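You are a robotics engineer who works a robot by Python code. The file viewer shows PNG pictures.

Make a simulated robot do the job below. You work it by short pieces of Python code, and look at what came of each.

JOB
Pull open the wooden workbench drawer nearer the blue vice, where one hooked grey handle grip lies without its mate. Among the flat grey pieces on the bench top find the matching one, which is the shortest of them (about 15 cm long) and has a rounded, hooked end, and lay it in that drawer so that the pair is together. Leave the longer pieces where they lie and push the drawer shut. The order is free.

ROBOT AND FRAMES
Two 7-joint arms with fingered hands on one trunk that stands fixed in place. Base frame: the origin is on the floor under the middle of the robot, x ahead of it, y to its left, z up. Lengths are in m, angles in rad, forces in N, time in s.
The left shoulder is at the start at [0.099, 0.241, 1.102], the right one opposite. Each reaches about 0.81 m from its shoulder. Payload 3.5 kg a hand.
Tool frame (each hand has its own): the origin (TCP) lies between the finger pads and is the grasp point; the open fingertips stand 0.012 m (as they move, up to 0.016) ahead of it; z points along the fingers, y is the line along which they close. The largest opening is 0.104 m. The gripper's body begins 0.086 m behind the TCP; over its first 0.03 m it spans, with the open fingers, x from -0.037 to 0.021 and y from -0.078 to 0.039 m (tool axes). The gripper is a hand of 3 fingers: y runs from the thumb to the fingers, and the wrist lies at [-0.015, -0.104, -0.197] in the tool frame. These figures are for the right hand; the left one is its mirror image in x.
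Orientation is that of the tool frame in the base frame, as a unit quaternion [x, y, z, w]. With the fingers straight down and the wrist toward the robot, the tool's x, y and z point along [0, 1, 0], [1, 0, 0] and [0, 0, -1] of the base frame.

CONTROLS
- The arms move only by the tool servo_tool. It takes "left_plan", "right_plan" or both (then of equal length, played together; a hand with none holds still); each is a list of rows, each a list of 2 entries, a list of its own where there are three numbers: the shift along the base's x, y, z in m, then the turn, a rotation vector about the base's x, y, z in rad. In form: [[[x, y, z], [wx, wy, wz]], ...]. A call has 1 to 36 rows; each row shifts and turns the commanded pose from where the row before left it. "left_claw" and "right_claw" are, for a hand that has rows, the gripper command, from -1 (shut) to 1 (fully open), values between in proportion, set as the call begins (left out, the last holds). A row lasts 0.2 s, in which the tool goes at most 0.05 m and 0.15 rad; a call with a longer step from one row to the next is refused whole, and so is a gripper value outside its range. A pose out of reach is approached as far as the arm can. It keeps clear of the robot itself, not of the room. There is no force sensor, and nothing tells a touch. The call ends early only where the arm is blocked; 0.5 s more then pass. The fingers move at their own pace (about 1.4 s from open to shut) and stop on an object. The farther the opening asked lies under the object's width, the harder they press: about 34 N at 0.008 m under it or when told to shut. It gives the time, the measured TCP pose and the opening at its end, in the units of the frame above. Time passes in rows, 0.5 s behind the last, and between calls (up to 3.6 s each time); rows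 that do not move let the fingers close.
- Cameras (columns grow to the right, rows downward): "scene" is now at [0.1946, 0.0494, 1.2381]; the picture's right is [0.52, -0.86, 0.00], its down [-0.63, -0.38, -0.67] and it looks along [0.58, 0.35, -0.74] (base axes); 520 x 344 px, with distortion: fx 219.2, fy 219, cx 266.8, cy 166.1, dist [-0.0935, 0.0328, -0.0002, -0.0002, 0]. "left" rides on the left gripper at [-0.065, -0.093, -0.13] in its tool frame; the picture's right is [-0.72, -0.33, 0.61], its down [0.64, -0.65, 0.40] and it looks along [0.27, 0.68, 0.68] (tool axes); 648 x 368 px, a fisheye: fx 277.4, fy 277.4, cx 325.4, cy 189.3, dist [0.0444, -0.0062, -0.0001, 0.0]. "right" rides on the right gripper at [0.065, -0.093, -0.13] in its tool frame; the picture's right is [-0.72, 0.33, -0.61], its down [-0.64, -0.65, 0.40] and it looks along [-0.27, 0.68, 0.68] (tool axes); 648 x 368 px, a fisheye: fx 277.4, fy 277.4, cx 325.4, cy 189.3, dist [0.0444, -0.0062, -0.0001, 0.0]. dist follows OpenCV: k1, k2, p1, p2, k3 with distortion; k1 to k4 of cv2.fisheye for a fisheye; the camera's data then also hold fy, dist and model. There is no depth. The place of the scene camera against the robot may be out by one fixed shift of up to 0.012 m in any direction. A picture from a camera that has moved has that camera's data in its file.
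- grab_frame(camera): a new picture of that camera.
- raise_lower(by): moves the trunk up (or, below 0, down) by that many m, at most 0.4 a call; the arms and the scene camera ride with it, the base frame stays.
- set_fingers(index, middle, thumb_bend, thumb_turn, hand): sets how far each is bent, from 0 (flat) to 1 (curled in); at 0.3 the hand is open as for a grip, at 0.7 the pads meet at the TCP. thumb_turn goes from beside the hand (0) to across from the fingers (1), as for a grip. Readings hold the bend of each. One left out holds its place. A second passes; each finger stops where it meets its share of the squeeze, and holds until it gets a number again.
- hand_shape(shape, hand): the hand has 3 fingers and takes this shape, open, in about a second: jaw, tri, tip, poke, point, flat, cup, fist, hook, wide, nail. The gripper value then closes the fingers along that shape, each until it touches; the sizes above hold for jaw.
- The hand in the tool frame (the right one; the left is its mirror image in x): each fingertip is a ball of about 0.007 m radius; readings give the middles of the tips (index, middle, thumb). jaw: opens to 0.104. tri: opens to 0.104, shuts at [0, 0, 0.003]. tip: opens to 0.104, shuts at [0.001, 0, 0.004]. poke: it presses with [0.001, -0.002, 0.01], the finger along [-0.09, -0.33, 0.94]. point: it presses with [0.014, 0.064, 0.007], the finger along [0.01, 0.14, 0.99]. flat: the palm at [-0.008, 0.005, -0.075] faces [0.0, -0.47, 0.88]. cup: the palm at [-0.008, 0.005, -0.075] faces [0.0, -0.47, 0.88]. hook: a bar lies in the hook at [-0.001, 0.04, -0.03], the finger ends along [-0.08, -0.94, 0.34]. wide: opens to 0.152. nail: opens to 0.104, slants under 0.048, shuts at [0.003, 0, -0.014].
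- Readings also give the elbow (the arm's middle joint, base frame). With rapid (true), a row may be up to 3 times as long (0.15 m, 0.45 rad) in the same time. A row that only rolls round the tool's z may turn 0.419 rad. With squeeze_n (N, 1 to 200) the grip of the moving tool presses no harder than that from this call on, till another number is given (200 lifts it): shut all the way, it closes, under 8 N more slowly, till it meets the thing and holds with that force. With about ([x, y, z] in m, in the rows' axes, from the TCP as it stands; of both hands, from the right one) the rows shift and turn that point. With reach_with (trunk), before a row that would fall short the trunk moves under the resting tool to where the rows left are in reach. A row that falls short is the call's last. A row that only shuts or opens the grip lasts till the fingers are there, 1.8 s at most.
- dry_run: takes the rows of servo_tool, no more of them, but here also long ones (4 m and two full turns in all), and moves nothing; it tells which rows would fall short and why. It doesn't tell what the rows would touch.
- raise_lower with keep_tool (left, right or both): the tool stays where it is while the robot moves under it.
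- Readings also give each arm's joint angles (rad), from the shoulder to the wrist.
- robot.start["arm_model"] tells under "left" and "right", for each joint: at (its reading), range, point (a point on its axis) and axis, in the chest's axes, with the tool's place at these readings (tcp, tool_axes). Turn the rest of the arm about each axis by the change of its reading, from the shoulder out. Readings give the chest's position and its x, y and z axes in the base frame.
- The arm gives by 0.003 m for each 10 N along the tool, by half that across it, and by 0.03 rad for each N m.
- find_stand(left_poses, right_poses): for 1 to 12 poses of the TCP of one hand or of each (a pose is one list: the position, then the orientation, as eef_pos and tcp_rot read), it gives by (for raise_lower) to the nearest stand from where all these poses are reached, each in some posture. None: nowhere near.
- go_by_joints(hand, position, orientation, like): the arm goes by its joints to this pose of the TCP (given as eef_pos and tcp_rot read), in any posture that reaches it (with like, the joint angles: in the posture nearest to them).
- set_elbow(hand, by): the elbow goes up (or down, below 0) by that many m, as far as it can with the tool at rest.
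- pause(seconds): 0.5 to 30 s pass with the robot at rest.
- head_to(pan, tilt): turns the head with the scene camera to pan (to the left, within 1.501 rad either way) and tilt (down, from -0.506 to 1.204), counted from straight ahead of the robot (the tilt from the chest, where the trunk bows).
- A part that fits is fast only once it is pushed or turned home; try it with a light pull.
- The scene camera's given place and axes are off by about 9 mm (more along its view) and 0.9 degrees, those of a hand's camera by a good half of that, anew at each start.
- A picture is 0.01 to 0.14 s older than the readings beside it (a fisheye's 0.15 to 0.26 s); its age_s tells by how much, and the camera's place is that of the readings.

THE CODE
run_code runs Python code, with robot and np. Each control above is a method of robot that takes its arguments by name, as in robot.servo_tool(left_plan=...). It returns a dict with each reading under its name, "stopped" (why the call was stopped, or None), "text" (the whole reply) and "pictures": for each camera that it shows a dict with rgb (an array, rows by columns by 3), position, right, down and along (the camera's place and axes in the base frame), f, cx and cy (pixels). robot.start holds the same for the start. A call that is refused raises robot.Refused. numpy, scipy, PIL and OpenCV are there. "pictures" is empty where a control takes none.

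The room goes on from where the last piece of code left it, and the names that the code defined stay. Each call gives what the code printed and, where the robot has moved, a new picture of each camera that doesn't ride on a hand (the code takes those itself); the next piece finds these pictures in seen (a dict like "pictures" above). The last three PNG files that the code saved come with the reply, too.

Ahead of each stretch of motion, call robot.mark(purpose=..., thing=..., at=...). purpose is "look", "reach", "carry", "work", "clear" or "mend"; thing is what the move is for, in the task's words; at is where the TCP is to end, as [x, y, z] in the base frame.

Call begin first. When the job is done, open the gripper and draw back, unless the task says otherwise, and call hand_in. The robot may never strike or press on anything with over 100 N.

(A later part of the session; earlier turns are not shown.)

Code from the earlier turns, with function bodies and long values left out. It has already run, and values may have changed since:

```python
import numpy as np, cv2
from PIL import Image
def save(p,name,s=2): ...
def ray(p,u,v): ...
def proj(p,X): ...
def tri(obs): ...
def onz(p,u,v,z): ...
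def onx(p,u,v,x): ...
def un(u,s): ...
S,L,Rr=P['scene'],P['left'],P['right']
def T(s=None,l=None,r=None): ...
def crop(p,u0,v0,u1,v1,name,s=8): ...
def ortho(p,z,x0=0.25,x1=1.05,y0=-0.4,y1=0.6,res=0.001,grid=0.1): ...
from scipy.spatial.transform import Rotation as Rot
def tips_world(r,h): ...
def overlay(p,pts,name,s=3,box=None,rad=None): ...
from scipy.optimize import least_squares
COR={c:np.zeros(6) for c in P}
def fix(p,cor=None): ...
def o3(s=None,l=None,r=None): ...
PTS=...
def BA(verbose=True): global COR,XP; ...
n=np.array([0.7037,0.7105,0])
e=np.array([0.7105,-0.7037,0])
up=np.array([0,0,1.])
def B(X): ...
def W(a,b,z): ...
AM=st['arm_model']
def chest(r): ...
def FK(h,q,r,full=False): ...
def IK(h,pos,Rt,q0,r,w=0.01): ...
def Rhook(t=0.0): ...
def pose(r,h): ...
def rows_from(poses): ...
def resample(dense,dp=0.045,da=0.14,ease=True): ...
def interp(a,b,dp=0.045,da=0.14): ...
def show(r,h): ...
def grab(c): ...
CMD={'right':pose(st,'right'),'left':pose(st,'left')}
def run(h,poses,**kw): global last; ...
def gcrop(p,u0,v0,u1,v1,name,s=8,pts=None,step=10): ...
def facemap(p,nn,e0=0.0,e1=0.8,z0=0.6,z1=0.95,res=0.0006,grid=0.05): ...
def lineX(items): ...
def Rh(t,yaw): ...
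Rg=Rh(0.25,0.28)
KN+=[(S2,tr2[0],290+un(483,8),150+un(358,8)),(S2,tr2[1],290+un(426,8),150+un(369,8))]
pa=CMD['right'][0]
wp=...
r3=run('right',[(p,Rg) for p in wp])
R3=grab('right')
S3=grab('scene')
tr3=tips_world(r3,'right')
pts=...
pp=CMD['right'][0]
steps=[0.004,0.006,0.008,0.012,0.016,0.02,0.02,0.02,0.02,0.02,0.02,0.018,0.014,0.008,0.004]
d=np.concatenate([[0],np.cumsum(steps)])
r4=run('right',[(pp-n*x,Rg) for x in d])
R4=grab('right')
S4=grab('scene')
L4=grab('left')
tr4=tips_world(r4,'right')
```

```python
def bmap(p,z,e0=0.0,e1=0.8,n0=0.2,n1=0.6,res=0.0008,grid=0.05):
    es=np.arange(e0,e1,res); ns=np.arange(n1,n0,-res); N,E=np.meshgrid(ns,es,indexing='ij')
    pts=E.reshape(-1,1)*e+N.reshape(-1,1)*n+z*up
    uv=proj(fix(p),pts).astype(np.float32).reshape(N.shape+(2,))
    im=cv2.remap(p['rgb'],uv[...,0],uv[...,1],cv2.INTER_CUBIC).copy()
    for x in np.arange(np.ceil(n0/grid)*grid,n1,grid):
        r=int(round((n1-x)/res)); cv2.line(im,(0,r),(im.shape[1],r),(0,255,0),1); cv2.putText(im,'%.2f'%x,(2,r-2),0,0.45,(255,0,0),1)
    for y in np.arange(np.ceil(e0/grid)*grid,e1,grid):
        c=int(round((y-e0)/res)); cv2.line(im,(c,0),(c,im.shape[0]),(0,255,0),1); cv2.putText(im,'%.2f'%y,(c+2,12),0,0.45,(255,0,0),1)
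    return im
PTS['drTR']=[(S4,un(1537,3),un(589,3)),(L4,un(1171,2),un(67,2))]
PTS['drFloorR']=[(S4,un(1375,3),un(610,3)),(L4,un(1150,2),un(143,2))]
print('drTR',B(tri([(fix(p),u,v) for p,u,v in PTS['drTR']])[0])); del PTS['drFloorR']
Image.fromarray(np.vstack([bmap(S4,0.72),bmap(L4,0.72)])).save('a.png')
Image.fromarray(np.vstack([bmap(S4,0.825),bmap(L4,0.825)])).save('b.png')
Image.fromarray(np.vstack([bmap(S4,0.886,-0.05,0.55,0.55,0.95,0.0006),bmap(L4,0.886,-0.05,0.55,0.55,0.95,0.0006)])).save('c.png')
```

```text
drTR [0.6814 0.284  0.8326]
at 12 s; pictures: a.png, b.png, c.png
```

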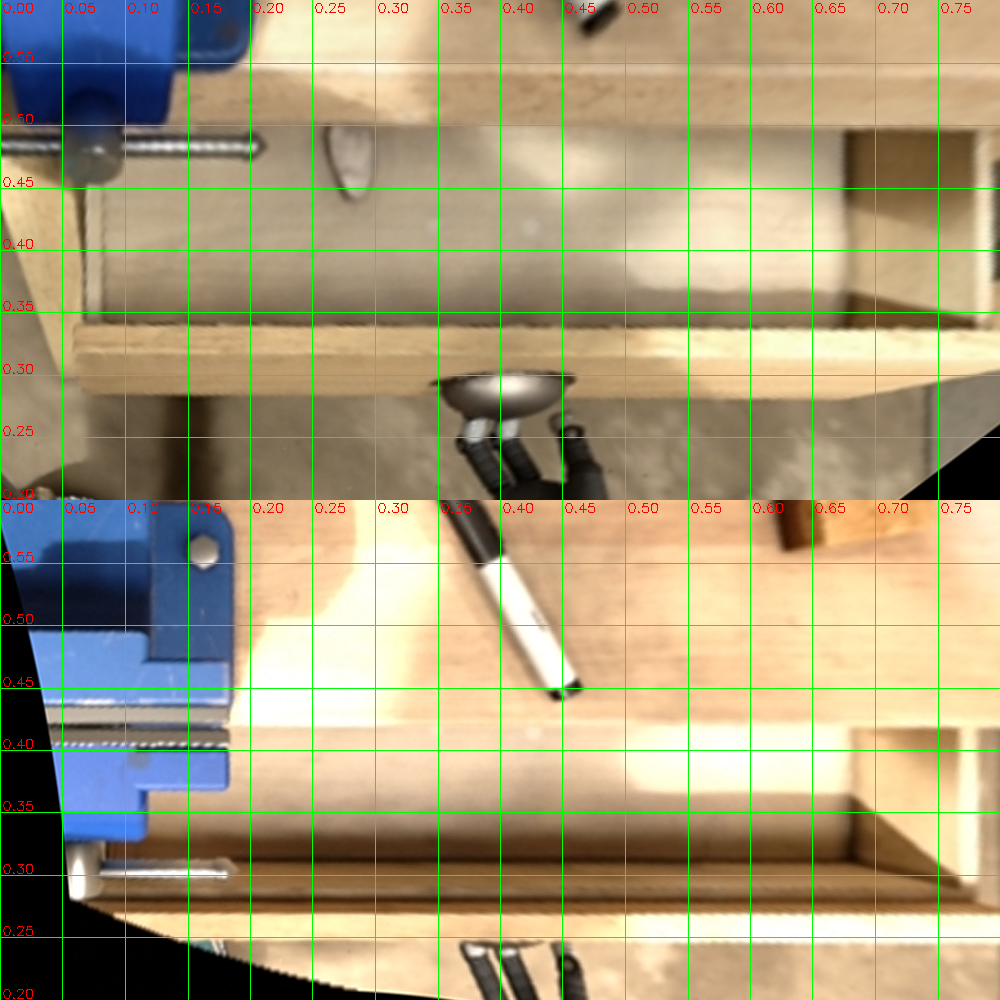

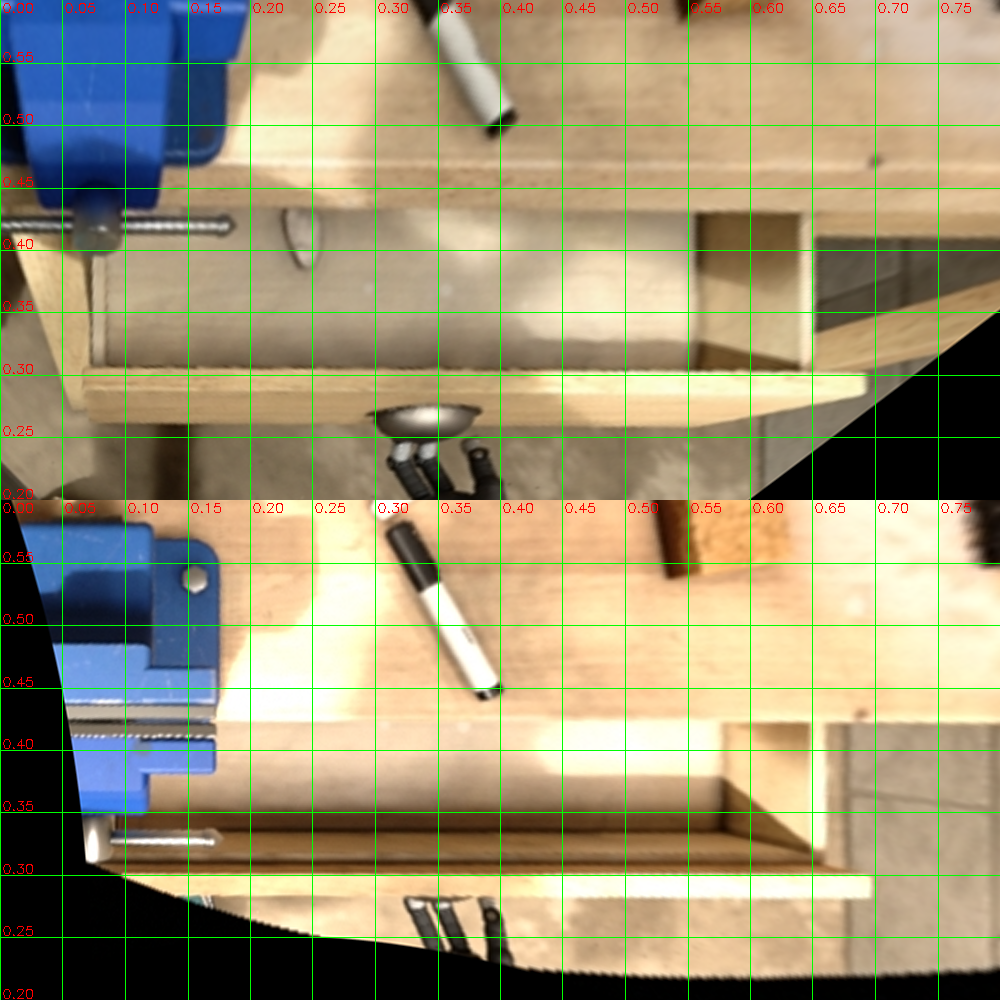

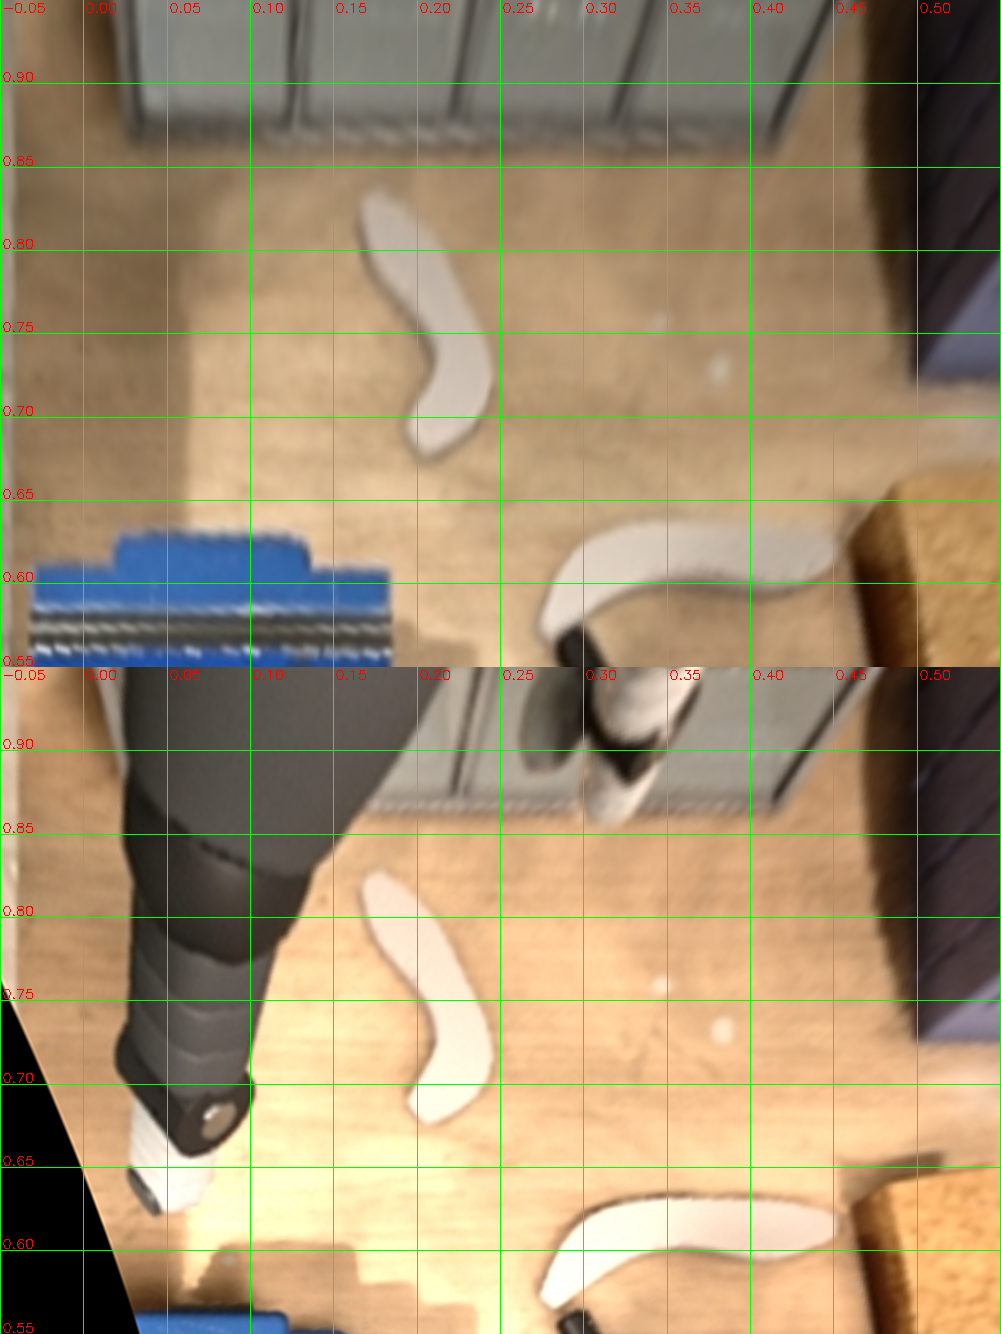

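```python
def Rdown(a):  # a: angle of tool y from e toward n
    y=e*np.cos(a)+n*np.sin(a); z=-up; return np.stack([np.cross(y,z),y,z],1)
BOX={'vjaw':([-0.02,0.38,0.88],[0.165,0.48,1.02]),'vbody':([0.01,0.33,0.88],[0.13,0.58,0.98]),'vbar':([-0.02,0.345,0.92],[0.17,0.365,0.945]),
 'slab':([-0.05,0.43,0.83],[1.5,1.1,0.882]),'cab':([0.02,0.86,0.88],[0.42,1.05,1.25]),'bin':([0.49,0.72,0.88],[0.68,0.98,1.02])}
def bdist(Pb,box):
    lo,hi=map(np.array,box); return np.linalg.norm(np.maximum(0,np.maximum(lo-Pb,Pb-hi)),axis=-1)
def armpts(h,q,r):
    p,R,J=FK(h,q,r,True); out=[]
    for a,b in[(J[1],J[3]),(J[3],J[5]),(J[5],p+R@[0,-0.03,-0.10])]:
        out+=[a+(b-a)*s for s in np.linspace(0,1,10)]
    return np.array(out)
def clear(h,q,r):
    Pb=B(armpts(h,q,r)); d={k:bdist(Pb,b).min() for k,b in BOX.items()}; k=min(d,key=d.get); return k,round(d[k],3)
def follow(h,q,poses,r,w=0.02):
    out=[]
    for p,R in poses:
        q,err=IK(h,p,R,q,r,w); out.append((q,err))
    return out
qL=np.array(r4['left_joint angles']); pl0=pose(r4,'left')
apick=np.arctan2(0.42,0.9)
pk=(W(0.215,0.753,0.885),Rdown(apick))
seq=follow('left',qL,interp(pl0,(pk[0]+up*0.08,pk[1]))+[pk],r4)
for q,err in seq[::2]+seq[-1:]: print(q.round(2),round(err,3),B(FK('left',q,r4,True)[2][3]),clear('left',q,r4))
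qk=seq[-1][0]
for a in (30,50,70,90,110):
    Rp=Rdown(np.radians(a))
    path=interp(pk,(pk[0]+up*0.10,pk[1]))+interp((pk[0]+up*0.10,pk[1]),(W(0.34,0.33,0.98),Rp))[1:]+interp((W(0.34,0.33,0.98),Rp),(W(0.34,0.33,0.73),Rp))[1:]
    s=follow('left',qk,path,r4); q=s[-1][0]
    print(a,q.round(2),round(max(x[1] for x in s),3),'elbow',B(FK('left',q,r4,True)[2][3]),'wrist',B(FK('left',q,r4,True)[2][5]),clear('left',q,r4),min(clear('left',x[0],r4)[1] for x in s))
```

```text
[ 1.91  0.92 -0.77  1.89  1.37 -2.01  0.8 ] 0.0 [-0.1202  0.5396  1.146 ] ('vjaw', np.float64(0.135))
[ 1.75  0.98 -0.8   1.79  1.29 -1.77  0.56] 0.0 [-0.1347  0.5413  1.1129] ('vjaw', np.float64(0.129))
[ 1.63  0.96 -0.83  1.59  1.25 -1.56  0.3 ] 0.0 [-0.1302  0.5418  1.0895] ('vjaw', np.float64(0.121))
[ 1.57  0.87 -0.86  1.28  1.26 -1.39 -0.02] 0.0 [-0.1029  0.5422  1.0734] ('vjaw', np.float64(0.102))
[ 1.41  0.8  -0.87  1.08  1.27 -1.16 -0.23] 0.0 [-0.0886  0.5356  1.0336] ('vjaw', np.float64(0.076))
[ 1.41  0.8  -0.87  1.08  1.27 -1.16 -0.23] 0.0 [-0.0886  0.5356  1.0336] ('vjaw', np.float64(0.076))
30 [ 1.19  0.34 -1.53  1.89  0.36 -1.41  1.32] 0.0 elbow [0.0218 0.4634 0.9362] wrist [0.242  0.2908 0.9272] ('vjaw', np.float64(0.0)) 0.0
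50 [ 1.34  0.22 -1.7   1.82  0.45 -1.6   1.77] 0.0 elbow [0.0655 0.4557 0.9666] wrist [0.2613 0.2597 0.9272] ('vjaw', np.float64(0.0)) 0.0
70 [ 1.53  0.05 -1.89  1.7   0.73 -1.67  2.22] 0.0 elbow [0.1143 0.4366 1.0145] wrist [0.2901 0.237  0.9272] ('vjaw', np.float64(0.0)) 0.0
90 [ 1.64 -0.1  -2.    1.53  1.04 -1.68  2.54] 0.0 elbow [0.1467 0.4073 1.0437] wrist [0.3249 0.2256 0.9272] ('vjaw', np.float64(0.011)) 0.011
110 [ 1.7  -0.22 -2.08  1.32  1.33 -1.67  2.75] 0.0 elbow [0.1668 0.3785 1.0591] wrist [0.3615 0.2267 0.9272] ('vjaw', np.float64(0.039)) 0.039
at 12 s; pictures: none, as the robot has not moved
```

```python
def IKel(h,pos,Rt,q0,r,ez,w=0.003):
    rg=np.array(AM[h]['range']); q0=np.clip(np.array(q0,float),rg[:,0]+0.031,rg[:,1]-0.031)
    def f(q):
        p,R,J=FK(h,q,r,True); return np.concatenate([(p-pos)*30,Rot.from_matrix(R@Rt.T).as_rotvec()*6,[(J[3][2]-ez)*1.0],w*(q-q0)])
    s=least_squares(f,q0,bounds=(rg[:,0]+0.03,rg[:,1]-0.03)); return s.x,np.linalg.norm(s.fun[:6])
print('pick')
q=qk
for ez in(1.05,1.1,1.15,1.2):
    q,err=IKel('left',*pk,q,r4,ez); print(ez,q.round(2),round(err,3),B(FK('left',q,r4,True)[2][3]),clear('left',q,r4))
for a in (30,60,90,110):
  for ee,nn in((0.34,0.33),(0.38,0.30)):
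    q=[1.64,-0.1,-2,1.53,1.04,-1.68,2.54-np.radians(90-a)]
    for ez in(1.1,1.15,1.25):
        q,err=IKel('left',W(ee,nn,0.73),Rdown(np.radians(a)),q,r4,ez); print(a,ee,nn,ez,q.round(2),round(err,3),B(FK('left',q,r4,True)[2][3]),clear('left',q,r4))
```

```text
pick
1.05 [ 1.49  0.84 -1.06  1.08  1.38 -1.08 -0.21] 0.0 [-0.0949  0.5391  1.05  ] ('vjaw', np.float64(0.087))
1.1 [ 1.8   0.89 -1.65  1.08  1.73 -0.87 -0.2 ] 0.0 [-0.1005  0.5435  1.0999] ('slab', np.float64(0.103))
1.15 [ 2.09  0.81 -2.24  1.08  2.18 -0.66 -0.33] 0.0 [-0.0866  0.5394  1.1499] ('slab', np.float64(0.103))
1.2 [ 2.21  0.72 -2.54  1.08  2.52 -0.57 -0.49] 0.001 [-0.0703  0.5332  1.1748] ('slab', np.float64(0.103))
30 0.34 0.33 1.1 [ 1.85  0.12 -2.25  1.89  0.63 -1.06  1.99] 0.0 [0.1055 0.4636 1.1   ] ('vjaw', np.float64(0.003))
30 0.34 0.33 1.15 [ 2.03 -0.06 -2.46  1.89  0.66 -0.89  2.26] 0.0 [0.1369 0.4238 1.15  ] ('vjaw', np.float64(0.039))
30 0.34 0.33 1.25 [ 2.09 -0.14 -2.54  1.89  0.65 -0.82  2.37] 0.004 [0.1481 0.4028 1.166 ] ('vjaw', np.float64(0.054))
30 0.38 0.3 1.1 [ 1.85 -0.04 -2.23  1.73  0.73 -1.03  1.97] 0.0 [0.1385 0.4279 1.1   ] ('vjaw', np.float64(0.032))
30 0.38 0.3 1.15 [ 2.04 -0.22 -2.45  1.73  0.8  -0.83  2.23] 0.0 [0.1638 0.3823 1.15  ] ('vjaw', np.float64(0.078))
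30 0.38 0.3 1.25 [ 2.1  -0.31 -2.54  1.73  0.81 -0.74  2.34] 0.003 [0.1721 0.3586 1.1655] ('vjaw', np.float64(0.094))
60 0.34 0.33 1.1 [ 1.85 -0.06 -2.23  1.77  0.92 -1.32  2.36] 0.0 [0.1423 0.4231 1.1   ] ('vjaw', np.float64(0.035))
60 0.34 0.33 1.15 [ 2.04 -0.24 -2.44  1.77  1.07 -1.08  2.53] 0.0 [0.1664 0.3775 1.15  ] ('vjaw', np.float64(0.081))
60 0.34 0.33 1.25 [ 2.12 -0.35 -2.54  1.77  1.14 -0.95  2.6 ] 0.003 [0.1759 0.347  1.1694] ('vjaw', np.float64(0.104))
60 0.38 0.3 1.1 [ 1.85 -0.22 -2.24  1.58  1.03 -1.27  2.32] 0.0 [0.1685 0.3818 1.1   ] ('vjaw', np.float64(0.065))
60 0.38 0.3 1.15 [ 2.01 -0.37 -2.42  1.58  1.21 -1.06  2.43] 0.001 [0.1833 0.342  1.1405] ('vjaw', np.float64(0.109))
60 0.38 0.3 1.25 [ 2.02 -0.37 -2.42  1.58  1.21 -1.06  2.43] 0.006 [0.1833 0.3419 1.1408] ('vjaw', np.float64(0.109))
90 0.34 0.33 1.1 [ 1.85 -0.23 -2.24  1.53  1.3  -1.44  2.64] 0.0 [0.1689 0.381  1.1   ] ('vjaw', np.float64(0.066))
90 0.34 0.33 1.15 [ 2.01 -0.37 -2.43  1.53  1.51 -1.22  2.68] 0.001 [0.1834 0.3424 1.1386] ('vjaw', np.float64(0.108))
90 0.34 0.33 1.25 [ 2.01 -0.37 -2.44  1.53  1.51 -1.21  2.68] 0.007 [0.1834 0.3424 1.1389] ('vjaw', np.float64(0.108))
90 0.38 0.3 1.1 [ 1.81 -0.37 -2.24  1.29  1.36 -1.45  2.54] 0.001 [0.1862 0.34   1.0871] ('vjaw', np.float64(0.081))
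90 0.38 0.3 1.15 [ 1.81 -0.37 -2.24  1.29  1.36 -1.44  2.54] 0.005 [0.1863 0.3401 1.0874] ('vjaw', np.float64(0.081))
90 0.38 0.3 1.25 [ 1.81 -0.37 -2.24  1.29  1.37 -1.44  2.54] 0.013 [0.1863 0.3401 1.0881] ('vjaw', np.float64(0.082))
110 0.34 0.33 1.1 [ 1.86 -0.33 -2.3   1.32  1.58 -1.46  2.78] 0.0 [0.1815 0.3536 1.0999] ('vjaw', np.float64(0.082))
110 0.34 0.33 1.15 [ 1.91 -0.37 -2.37  1.32  1.66 -1.4   2.77] 0.003 [0.1855 0.3427 1.1116] ('vjaw', np.float64(0.096))
110 0.34 0.33 1.25 [ 1.91 -0.37 -2.37  1.33  1.67 -1.39  2.77] 0.01 [0.1855 0.3427 1.112 ] ('vjaw', np.float64(0.096))
110 0.38 0.3 1.1 [ 1.6  -0.37 -2.02  1.04  1.27 -1.72  2.63] 0.008 [0.1822 0.3317 1.0379] ('vjaw', np.float64(0.054))
110 0.38 0.3 1.15 [ 1.61 -0.37 -2.02  1.04  1.28 -1.72  2.63] 0.014 [0.1824 0.3319 1.0387] ('vjaw', np.float64(0.054))
110 0.38 0.3 1.25 [ 1.61 -0.37 -2.03  1.05  1.29 -1.71  2.63] 0.026 [0.1826 0.3322 1.0402] ('vjaw', np.float64(0.055))
at 12 s; pictures: none, as the robot has not moved
```

```python
pp2=CMD['right'][0]
d=np.concatenate([[0],np.cumsum([0.008,0.014,0.016,0.014,0.01,0.006,0.002])]); print(d[-1])
ps=[(pp2-n*x,Rg) for x in d]
t=robot.dry_run(right_plan=rows_from(ps))['text']; print(t)
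if t.startswith('every'):
    robot.mark(purpose='work',thing='drawer nearer the blue vice: pull open',at=ps[-1][0].tolist())
    r5=run('right',ps)
    R5=grab('right'); S5=grab('scene'); L5=grab('left'); print(B(tips_world(r5,'right')))
    save(S5,'a.png',3)
    Image.fromarray(np.vstack([bmap(S5,0.722,n0=0.15,n1=0.55),bmap(L5,0.722,n0=0.15,n1=0.55)])).save('b.png')
    Image.fromarray(np.vstack([bmap(S5,0.828,n0=0.15,n1=0.55),bmap(L5,0.828,n0=0.15,n1=0.55)])).save('c.png')
```

```text
0.07
every row is in reach
right fingertips at the last pose, as now bent (base frame): [[0.41, -0.137, 0.762], [0.398, -0.121, 0.76], [0.436, -0.174, 0.74]]
stopped None
right pos [0.4096, -0.1231, 0.801] B [0.3776 0.2008 0.801 ] rot [-0.59, 0.149, -0.2, 0.768] gap 0.0399 bend [0.6, 0.53, 0.76, 0.13]
 tips [[0.008, 0.0333, -0.0177], [-0.0109, 0.0372, -0.0098], [0.049, 0.0487, -0.0419]] q [0.08, 1.038, -0.614, 2.166, 1.597, -0.267, 2.154] elbow [0.0992, -0.4908, 0.9329] chest [0.0798, -0.0004, 1.1055]
[[0.3879 0.1949 0.7643]
 [0.3674 0.1981 0.7625]
 [0.4328 0.1875 0.7434]]
at 14 s; pictures: scene, a.png, b.png, c.png
```

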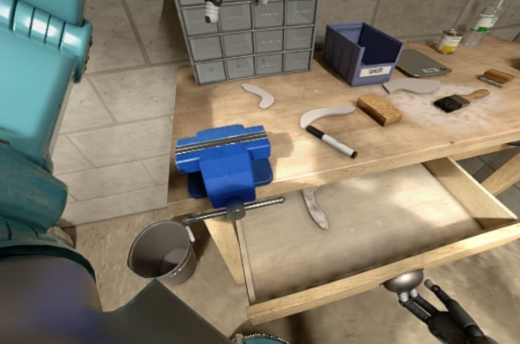

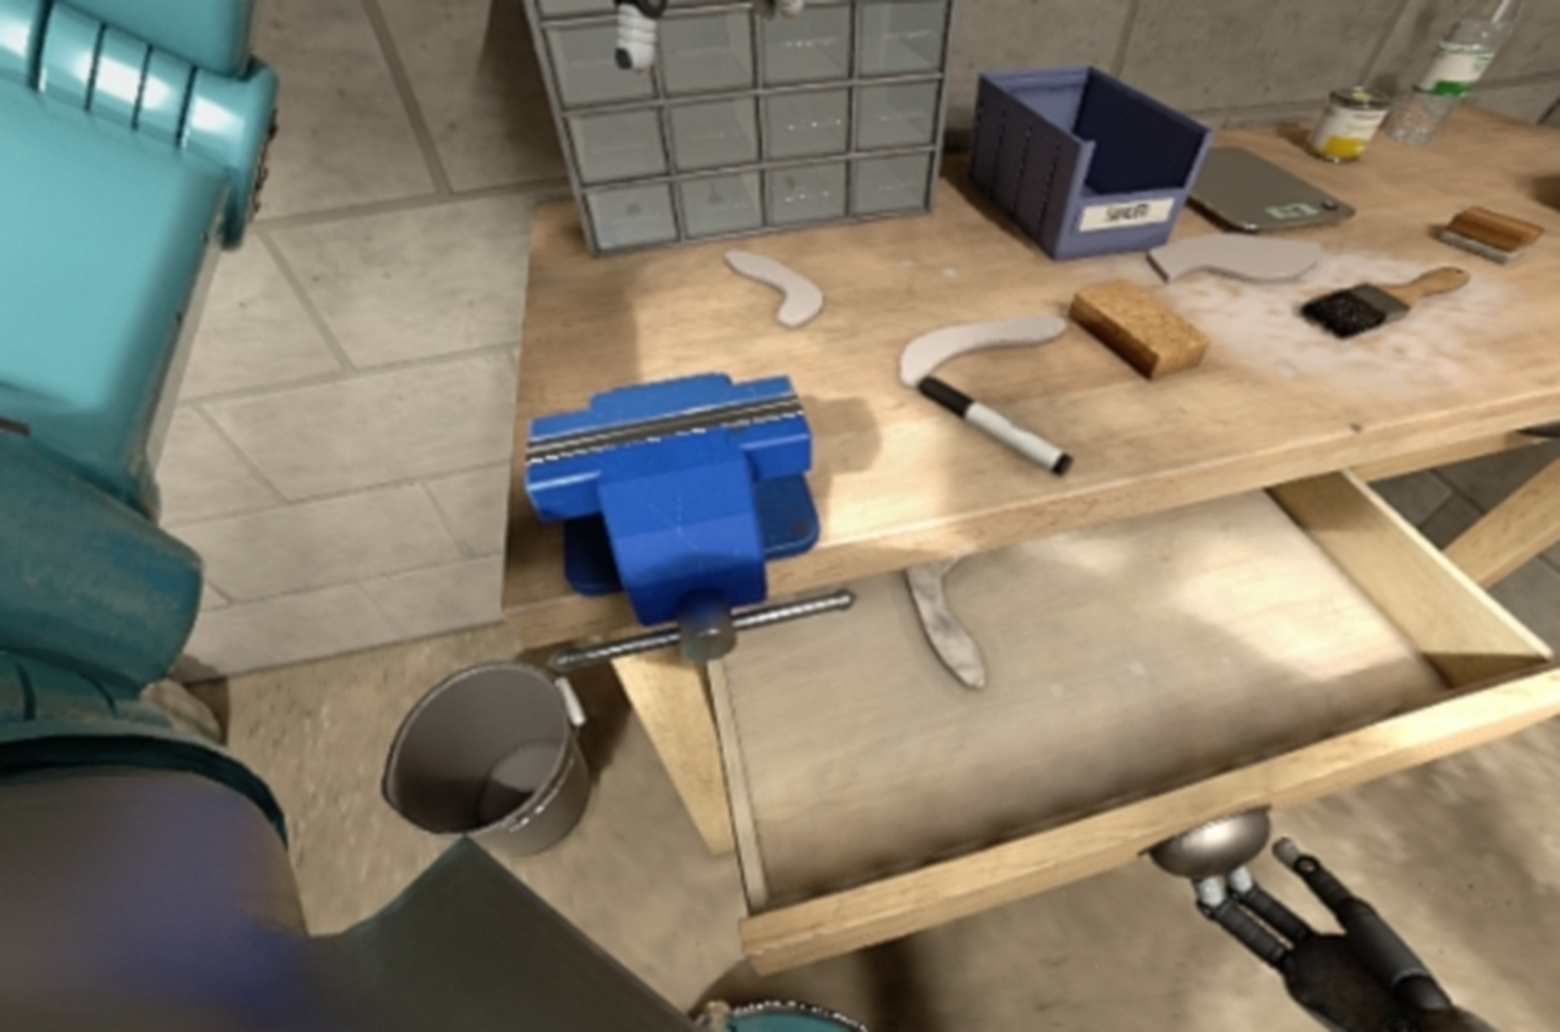

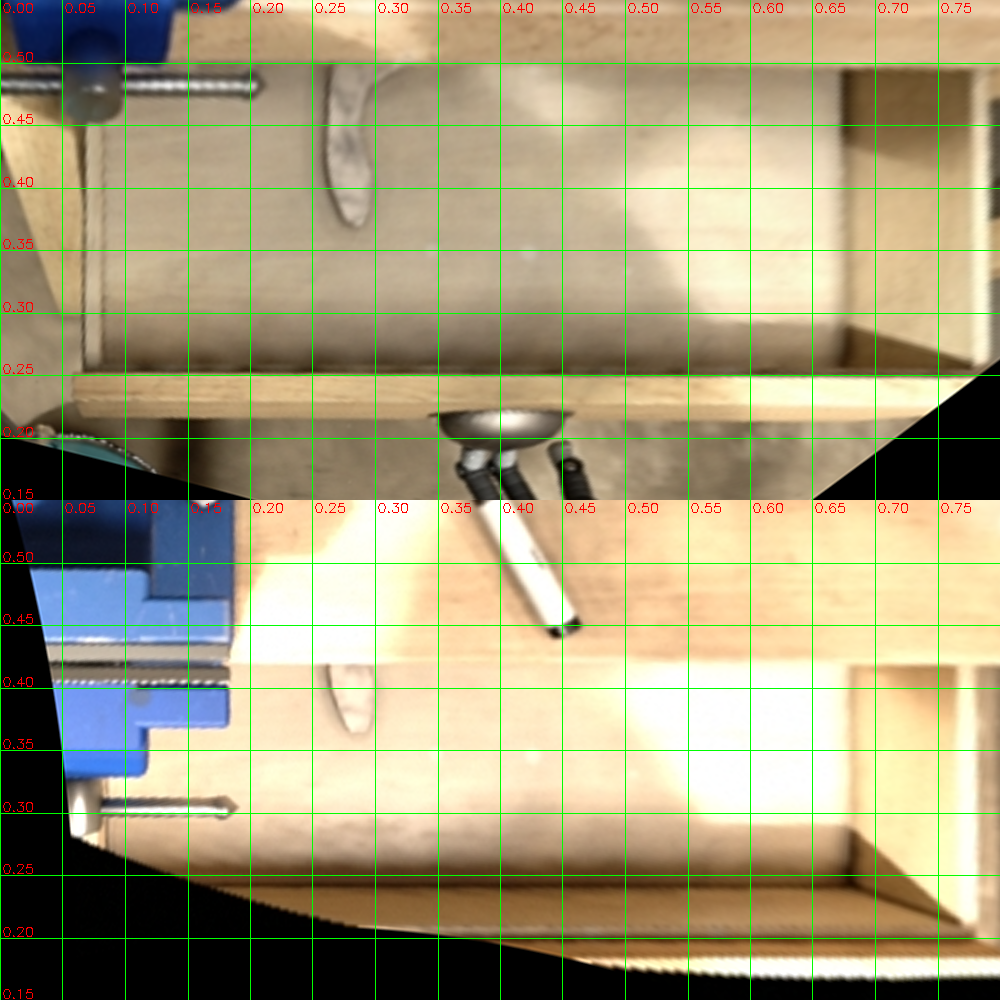

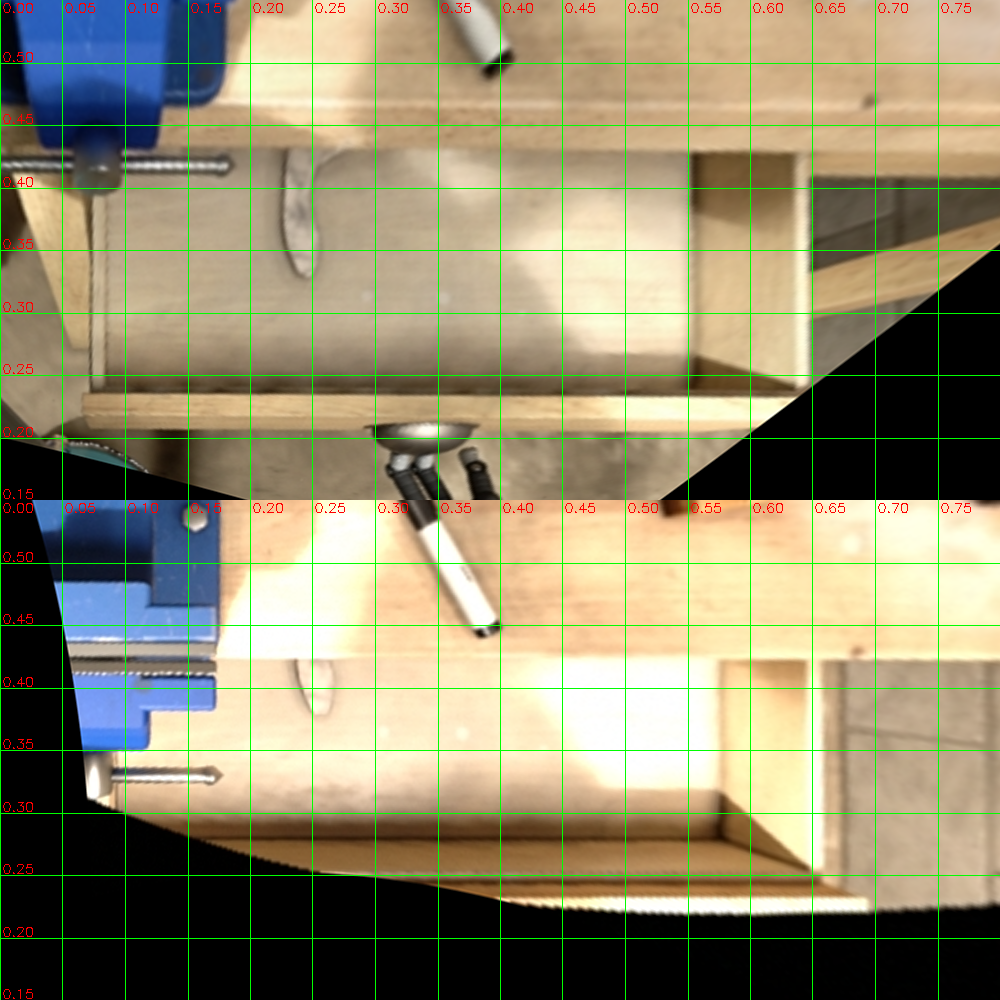

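```python
qL=np.array(r5['left_joint angles'])
pre=(W(0.215,0.753,0.955),Rdown(apick))
def carry_path(start,pl,Rp,zc=0.95):
    p,R=start
    mid=W(0.30,0.56,zc+0.01)
    top=pl.copy(); top[2]=zc-0.02
    from scipy.interpolate import CubicSpline
    from scipy.spatial.transform import Slerp
    K=np.array([p,(p+mid)/2+up*0.012,mid,(mid+top)/2+up*0.005,top])
    cs=CubicSpline(np.linspace(0,1,len(K)),K,bc_type='natural'); sl=Slerp([0,1],Rot.from_matrix([R,Rp]))
    return [(cs(s),sl(s).as_matrix()) for s in np.linspace(0,1,30)]
for ez in (1.13,1.17,1.2):
    qp,err=IKel('left',*pre,[2.0,0.85,-2.0,1.2,2.0,-0.9,-0.2],r5,ez)
    print('ez',ez,qp.round(2),round(err,4))
    pth=[qL+(qp-qL)*s for s in np.linspace(0,1,7)]
    print(np.array([np.r_[B(FK('left',q,r5)[0]),FK('left',q,r5,True)[2][3][2]] for q in pth]).round(3).tolist())
    s=follow('left',qp,interp(pre,pk,0.02),r5); q=s[-1][0]; print(' pick',q.round(2),B(FK('left',q,r5,True)[2][3]),clear('left',q,r5))
    for a in (60,75,90):
        Rp=Rdown(np.radians(a)); pl=W(0.375,0.34,0.73)
        cp=resample(carry_path((pk[0]+up*0.04,pk[1]),pl,Rp))
        s=follow('left',q,interp(pk,cp[0])+cp+interp(cp[-1],(pl,Rp),0.03),r5); qe=s[-1][0]
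        print('  ',a,qe.round(2),round(max(x[1] for x in s),3),'elbow',B(FK('left',qe,r5,True)[2][3]),clear('left',qe,r5),min(clear('left',x[0],r5)[1] for x in s),'minq6',min(x[0][5] for x in s).round(2))
```

```text
ez 1.13 [ 1.94  0.88 -1.65  1.06  1.75 -1.01 -0.19] 0.0
[[0.143, 0.549, 1.156, 1.145], [0.174, 0.565, 1.127, 1.143], [0.2, 0.586, 1.095, 1.141], [0.22, 0.615, 1.06, 1.138], [0.23, 0.653, 1.024, 1.136], [0.23, 0.699, 0.988, 1.133], [0.215, 0.753, 0.955, 1.13]]
 pick [ 1.81  0.89 -1.68  1.08  1.75 -0.86 -0.21] [-0.1002  0.5434  1.1015] ('slab', np.float64(0.103))
   60 [ 1.68 -0.   -2.04  1.61  0.82 -1.41  2.13] 0.0 elbow [0.1316 0.4319 1.054 ] ('vjaw', np.float64(0.009)) 0.009 minq6 -1.63
   75 [ 1.67 -0.09 -2.03  1.49  0.95 -1.52  2.29] 0.0 elbow [0.1472 0.4109 1.0517] ('vjaw', np.float64(0.018)) 0.018 minq6 -1.76
   90 [ 1.65 -0.16 -2.01  1.34  1.07 -1.61  2.43] 0.0 elbow [0.1591 0.3902 1.046 ] ('vjaw', np.float64(0.022)) 0.022 minq6 -1.88
ez 1.17 [ 2.18  0.83 -2.13  1.06  2.09 -0.84 -0.27] 0.0
[[0.143, 0.549, 1.156, 1.145], [0.181, 0.552, 1.119, 1.149], [0.21, 0.563, 1.081, 1.154], [0.232, 0.586, 1.042, 1.158], [0.242, 0.625, 1.005, 1.162], [0.238, 0.681, 0.974, 1.166], [0.215, 0.753, 0.955, 1.17]]
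 pick [ 2.05  0.84 -2.14  1.08  2.08 -0.7  -0.29] [-0.0907  0.5407  1.1406] ('slab', np.float64(0.103))
   60 [ 2.02 -0.27 -2.45  1.61  1.15 -1.03  2.4 ] 0.0 elbow [0.172  0.3704 1.1429] ('vjaw', np.float64(0.087)) 0.087 minq6 -1.15
   75 [ 2.01 -0.36 -2.46  1.49  1.38 -1.1   2.48] 0.0 elbow [0.1826 0.3472 1.1387] ('vjaw', np.float64(0.104)) 0.103 minq6 -1.28
   90 [ 1.96 -0.4  -2.45  1.34  1.56 -1.21  2.54] 0.0 elbow [0.1884 0.335  1.1248] ('vjaw', np.float64(0.109)) 0.103 minq6 -1.4
ez 1.2 [ 2.32  0.74 -2.48  1.06  2.42 -0.73 -0.4 ] 0.0
[[0.143, 0.549, 1.156, 1.145], [0.186, 0.538, 1.111, 1.153], [0.218, 0.536, 1.066, 1.162], [0.24, 0.552, 1.023, 1.171], [0.252, 0.593, 0.986, 1.18], [0.246, 0.661, 0.96, 1.189], [0.215, 0.753, 0.955, 1.2]]
 pick [ 2.18  0.75 -2.46  1.08  2.42 -0.59 -0.44] [-0.075   0.5349  1.1684] ('slab', np.float64(0.103))
   60 [ 2.11 -0.38 -2.57  1.61  1.24 -0.88  2.47] 0.0 elbow [0.1816 0.3384 1.1624] ('vjaw', np.float64(0.111)) 0.103 minq6 -0.96
   75 [ 2.05 -0.4  -2.51  1.49  1.43 -1.04  2.49] 0.001 elbow [0.1859 0.3345 1.1468] ('vjaw', np.float64(0.115)) 0.103 minq6 -1.12
   90 [ 1.96 -0.4  -2.45  1.34  1.56 -1.21  2.54] 0.001 elbow [0.1884 0.335  1.1248] ('vjaw', np.float64(0.109)) 0.103 minq6 -1.27
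at 14 s; pictures: none, as the robot has not moved
```

```python
pre=(W(0.215,0.753,0.965),Rdown(apick))
qp,err=IKel('left',*pre,[2.25,0.8,-2.3,1.06,2.25,-0.8,-0.3],r5,1.19); print(qp,err)
robot.mark(purpose='reach',thing='shortest grey piece with the hooked end',at=W(0.215,0.753,0.885).tolist())
r=robot.hand_shape(shape='nail',hand='left'); show(r,'left')
r6=robot.go_by_joints(hand='left',position=pre[0].tolist(),orientation=Rot.from_matrix(pre[1]).as_quat().tolist(),like=qp.tolist())
show(r6,'left'); show(r6,'right'); CMD['left']=pre
L6=grab('left'); S6=grab('scene'); tl6=tips_world(r6,'left'); print(B(tl6))
save(L6,'a.png',2); gcrop(S6,170,0,350,150,'b.png',7,tl6)
Image.fromarray(bmap(L6,0.888,0.1,0.4,0.62,0.88,0.0003,0.02)).save('c.png')
```

```text
[ 2.2779  0.7822 -2.313   1.0543  2.255  -0.8001 -0.3283] 2.0182738205838596e-07
stopped None
left pos [0.4889, 0.2895, 1.1573] B [0.1436 0.5497 1.1573] rot [0.707, 0.707, 0.0, 0.0] gap 0.0978 bend [0.31, 0.9, 0.3, 0.97]
 tips [[-0.0001, 0.0579, 0.0019], [0.009, -0.0037, -0.043], [-0.0004, -0.0588, 0.0018]] q [1.911, 0.918, -0.764, 1.894, 1.37, -2.011, 0.803] elbow [0.2976, 0.4679, 1.143] chest [0.0798, -0.0003, 1.1055]
stopped None
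left pos [0.6822, 0.3823, 0.9646] B [0.2157 0.7517 0.9646] rot [0.818, 0.576, -0.001, -0.002] gap 0.0978 bend [0.31, 0.93, 0.3, 0.97]
 tips [[-0.0001, 0.0579, 0.0019], [0.0092, -0.0025, -0.0464], [0.0003, -0.0602, 0.0023]] q [2.246, 0.791, -2.258, 1.052, 2.206, -0.815, -0.307] elbow [0.315, 0.437, 1.1925] chest [0.0791, 0.0007, 1.1092]
stopped None
right pos [0.4073, -0.1226, 0.8006] B [0.3757 0.1995 0.8006] rot [-0.589, 0.15, -0.199, 0.769] gap 0.0399 bend [0.59, 0.53, 0.76, 0.13]
 tips [[0.008, 0.033, -0.0161], [-0.0101, 0.0367, -0.011], [0.049, 0.0487, -0.0419]] q [0.073, 1.03, -0.607, 2.155, 1.613, -0.274, 2.133] elbow [0.0982, -0.4898, 0.9334] chest [0.0791, 0.0007, 1.1092]
[[0.2682 0.7761 0.9624]
 [0.2097 0.759  1.011 ]
 [0.161  0.7265 0.9626]]
at 19 s; pictures: scene, a.png, b.png, c.png
```

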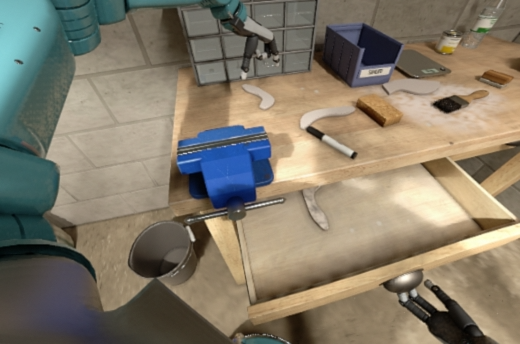

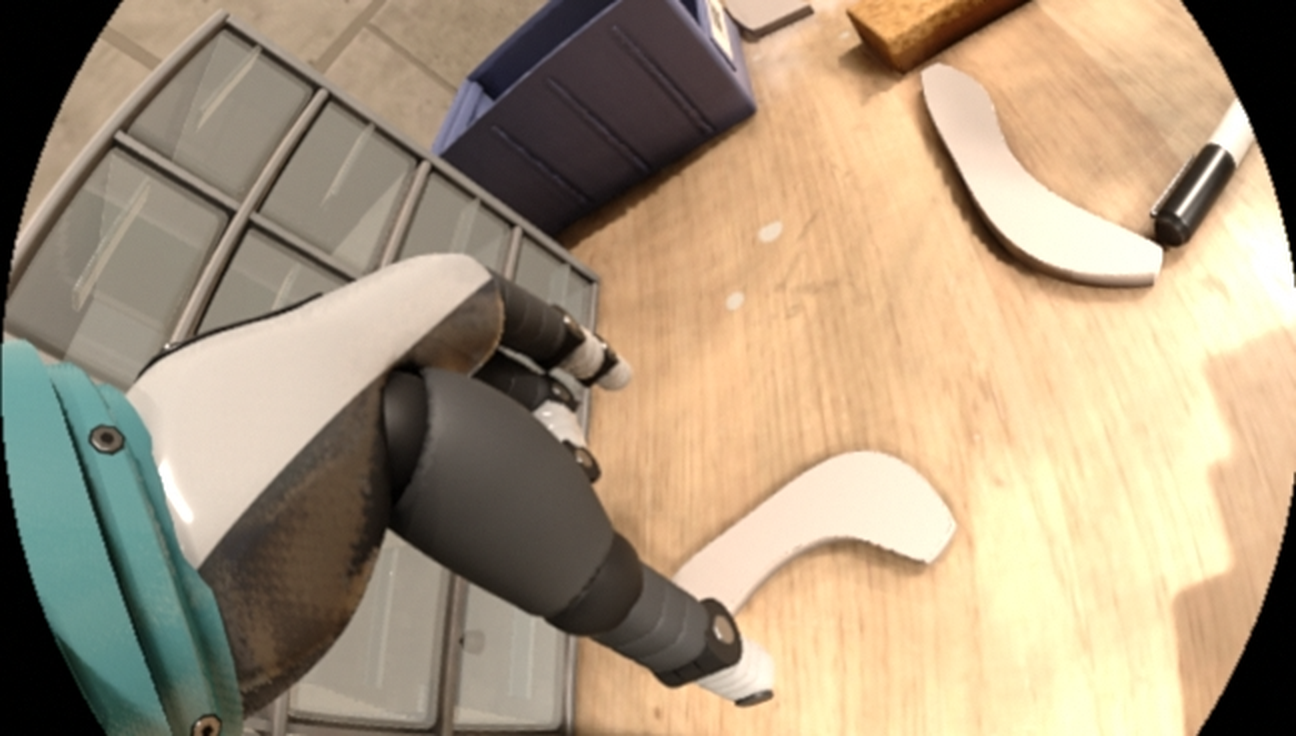

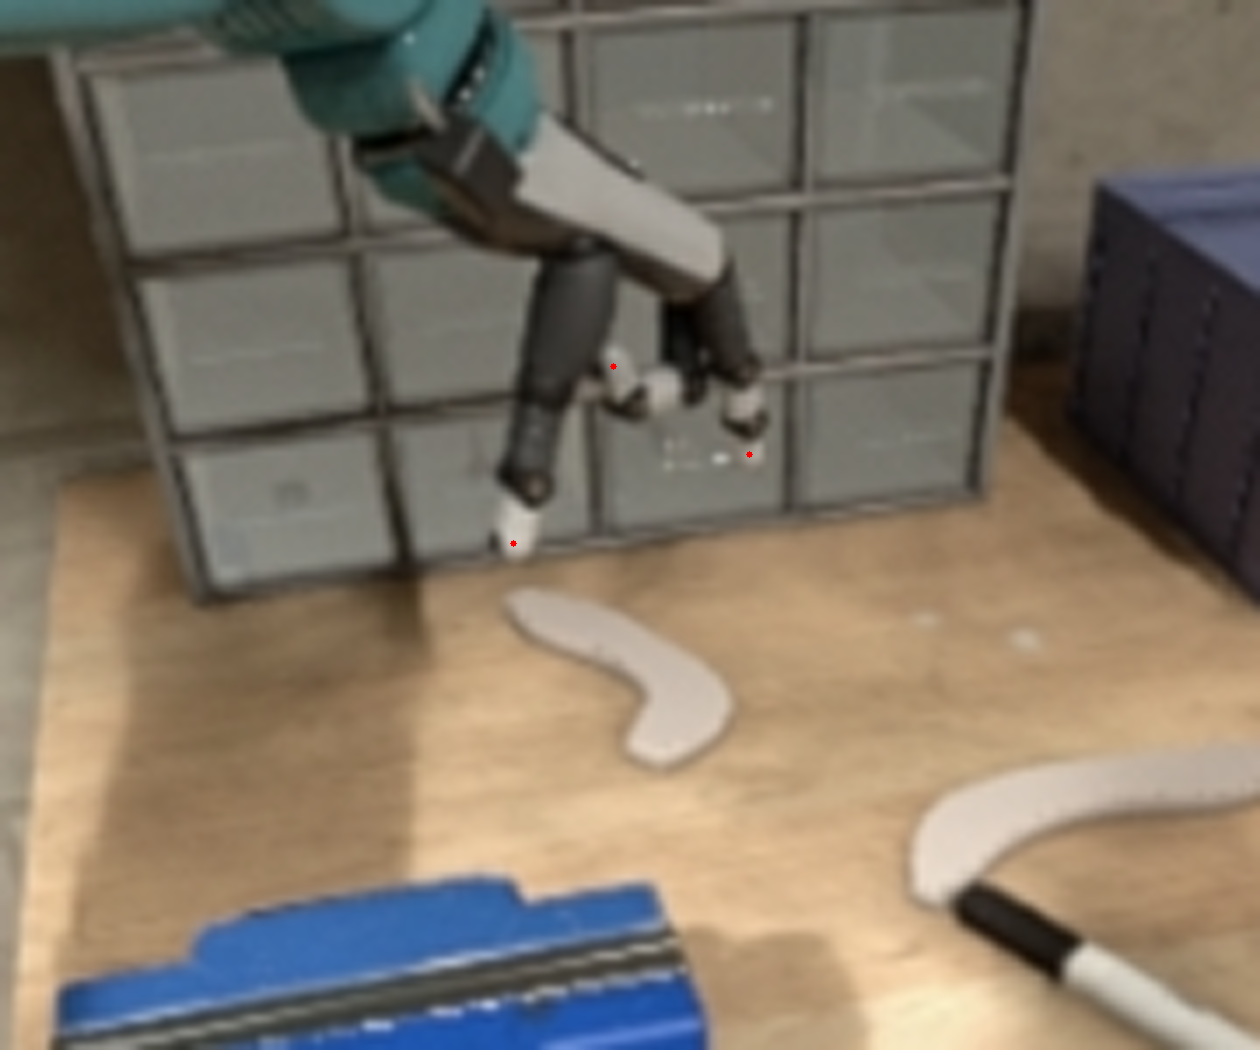

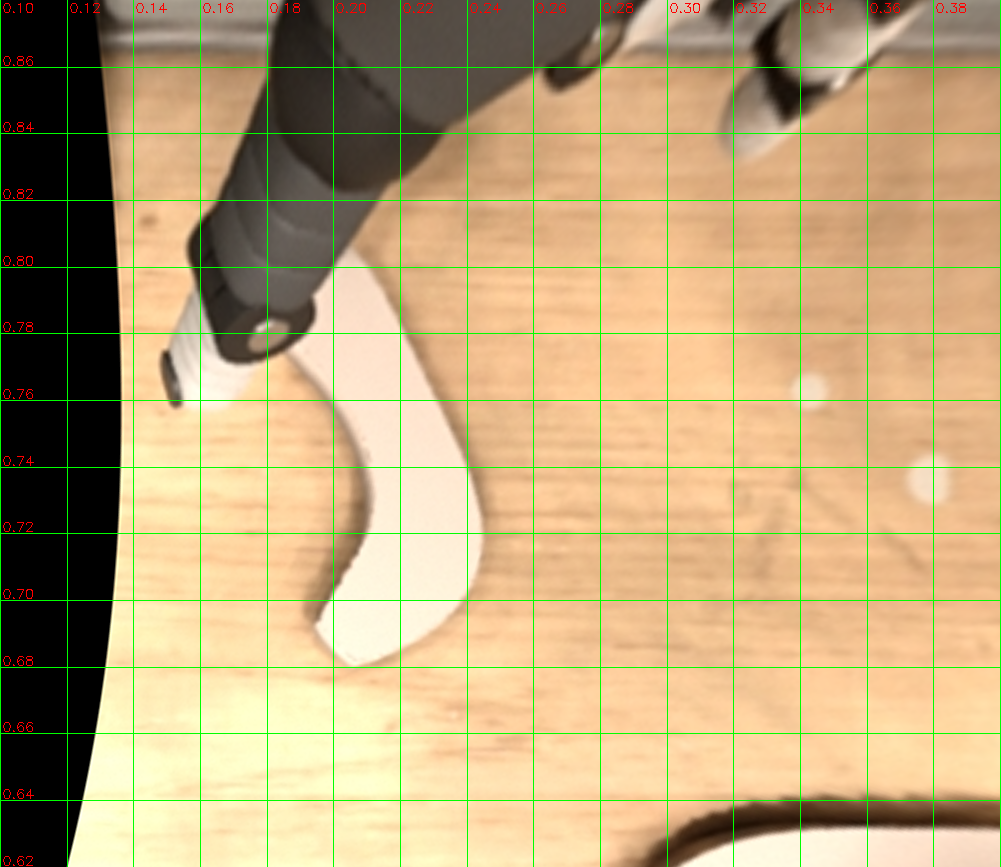

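```python
def blob(p,u,v,r=7):
    u0,v0=int(round(u)),int(round(v)); a=p['rgb'][v0-r:v0+r+1,u0-r:u0+r+1].astype(float)
    m=a[...,2]-0.6*a[...,0]; m=m-np.median(m); m=np.clip(m-0.35*m.max(),0,None)
    V,U=np.mgrid[v0-r:v0+r+1,u0-r:u0+r+1]; return (U*m).sum()/m.sum(),(V*m).sum()/m.sum()
PTS['spot1']=[(p,)+blob(p,u,v,5) for p,u,v in PTS['spot1'][:3]]+[(L6,)+blob(L6,385,115.5,9)]
PTS['spot2']=[(p,)+blob(p,u,v,4) for p,u,v in PTS['spot2'][:3]]+[(L6,)+blob(L6,367.3,150,8)]
for k in('spot1','spot2'): print([(round(u,1),round(v,1)) for p,u,v in PTS[k]])
PTS['hookc1']=[(L,300+un(738,10),190+un(568,10)),(L6,un(928,2),un(563,2))]
PTS['hookc2']=[(L,300+un(818,10),190+un(515,10)),(L6,un(957,2),un(526,2))]
PTS['bin']=PTS['bin'][:3]+[(L6,un(755,2),un(112,2))]
KN+=[(S6,tl6[2],170+un(516,7),un(540,7)),(S6,tl6[0],170+un(752,7),un(452,7))]
PTS['dspot']=[(S5,)+blob(S5,378.5,222.5,4)]; del PTS['dspot']
BA(False); print(COR)
for k in ['spot1','spot2','hookc1','hookc2','stip','bin','ltip','lhook','drTR']: print(k,B(XP[k]),[np.round(proj(fix(p),XP[k])[0]-[u,v],1).tolist() for p,u,v in PTS[k]])
print([np.round(proj(fix(p),X)[0]-[u,v],1).tolist() for p,X,u,v in KN])
gcrop(L6,330,210,500,310,'a.png',8)
gcrop(L6,450,20,620,160,'b.png',7)
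Image.fromarray(np.hstack([bmap(L6,0.888,0.14,0.28,0.66,0.85,0.00025,0.02),bmap(L,0.888,0.14,0.28,0.66,0.85,0.00025,0.02)])).save('c.png')
```

```text
[(np.float64(316.0), np.float64(90.4)), (np.float64(375.8), np.float64(150.7)), (np.float64(193.6), np.float64(43.4)), (np.float64(384.9), np.float64(115.5))]
[(np.float64(301.5), np.float64(87.6)), (np.float64(360.6), np.float64(167.7)), (np.float64(177.5), np.float64(32.1)), (np.float64(367.1), np.float64(150.0))]
{'scene': array([-0.0098,  0.0048,  0.0015, -0.0192, -0.016 ,  0.0141]), 'left': array([ 0.    , -0.0005,  0.0021,  0.0001, -0.006 ,  0.0019]), 'right': array([ 0.0028,  0.0057,  0.0047, -0.0081,  0.0028, -0.006 ])}
spot1 [0.3889 0.7407 0.8782] [[0.1, -0.1], [-0.1, 0.1], [0.3, -0.1], [0.2, 0.1]]
spot2 [0.3514 0.7684 0.8782] [[0.2, -0.0], [-0.2, 0.1], [0.1, -0.1], [0.1, 0.1]]
hookc1 [0.1959 0.6946 0.8799] [[0.0, -0.1], [0.0, 0.0]]
hookc2 [0.2071 0.6814 0.8801] [[0.0, -0.2], [0.0, 0.1]]
stip [0.1703 0.8259 0.885 ] [[0.7, -0.1], [-0.1, 0.3]]
bin [0.5064 0.7339 0.8802] [[0.1, 0.2], [-0.5, 0.2], [0.0, 0.2], [0.1, -0.2]]
ltip [0.4524 0.617  0.8845] [[-0.3, -0.3], [0.2, 0.2], [0.4, 0.0]]
lhook [0.2786 0.5726 0.8804] [[-0.3, 0.2], [0.0, -0.3], [-0.1, -0.0]]
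drTR [0.6885 0.285  0.8267] [[0.1, -0.1], [-0.0, 0.1]]
[[0.7, 0.9], [1.0, -0.7], [-1.5, -1.1], [0.1, 4.0], [0.1, 2.2], [3.4, -1.6], [-0.1, 0.1], [-0.0, -0.8], [-0.2, -0.2], [-1.7, -0.4], [-3.4, 0.3], [0.4, -0.2], [0.7, -0.1], [0.3, -0.3], [0.7, -0.5], [-0.5, 0.3], [-0.5, 0.2]]
at 19 s; pictures: a.png, b.png, c.png
```

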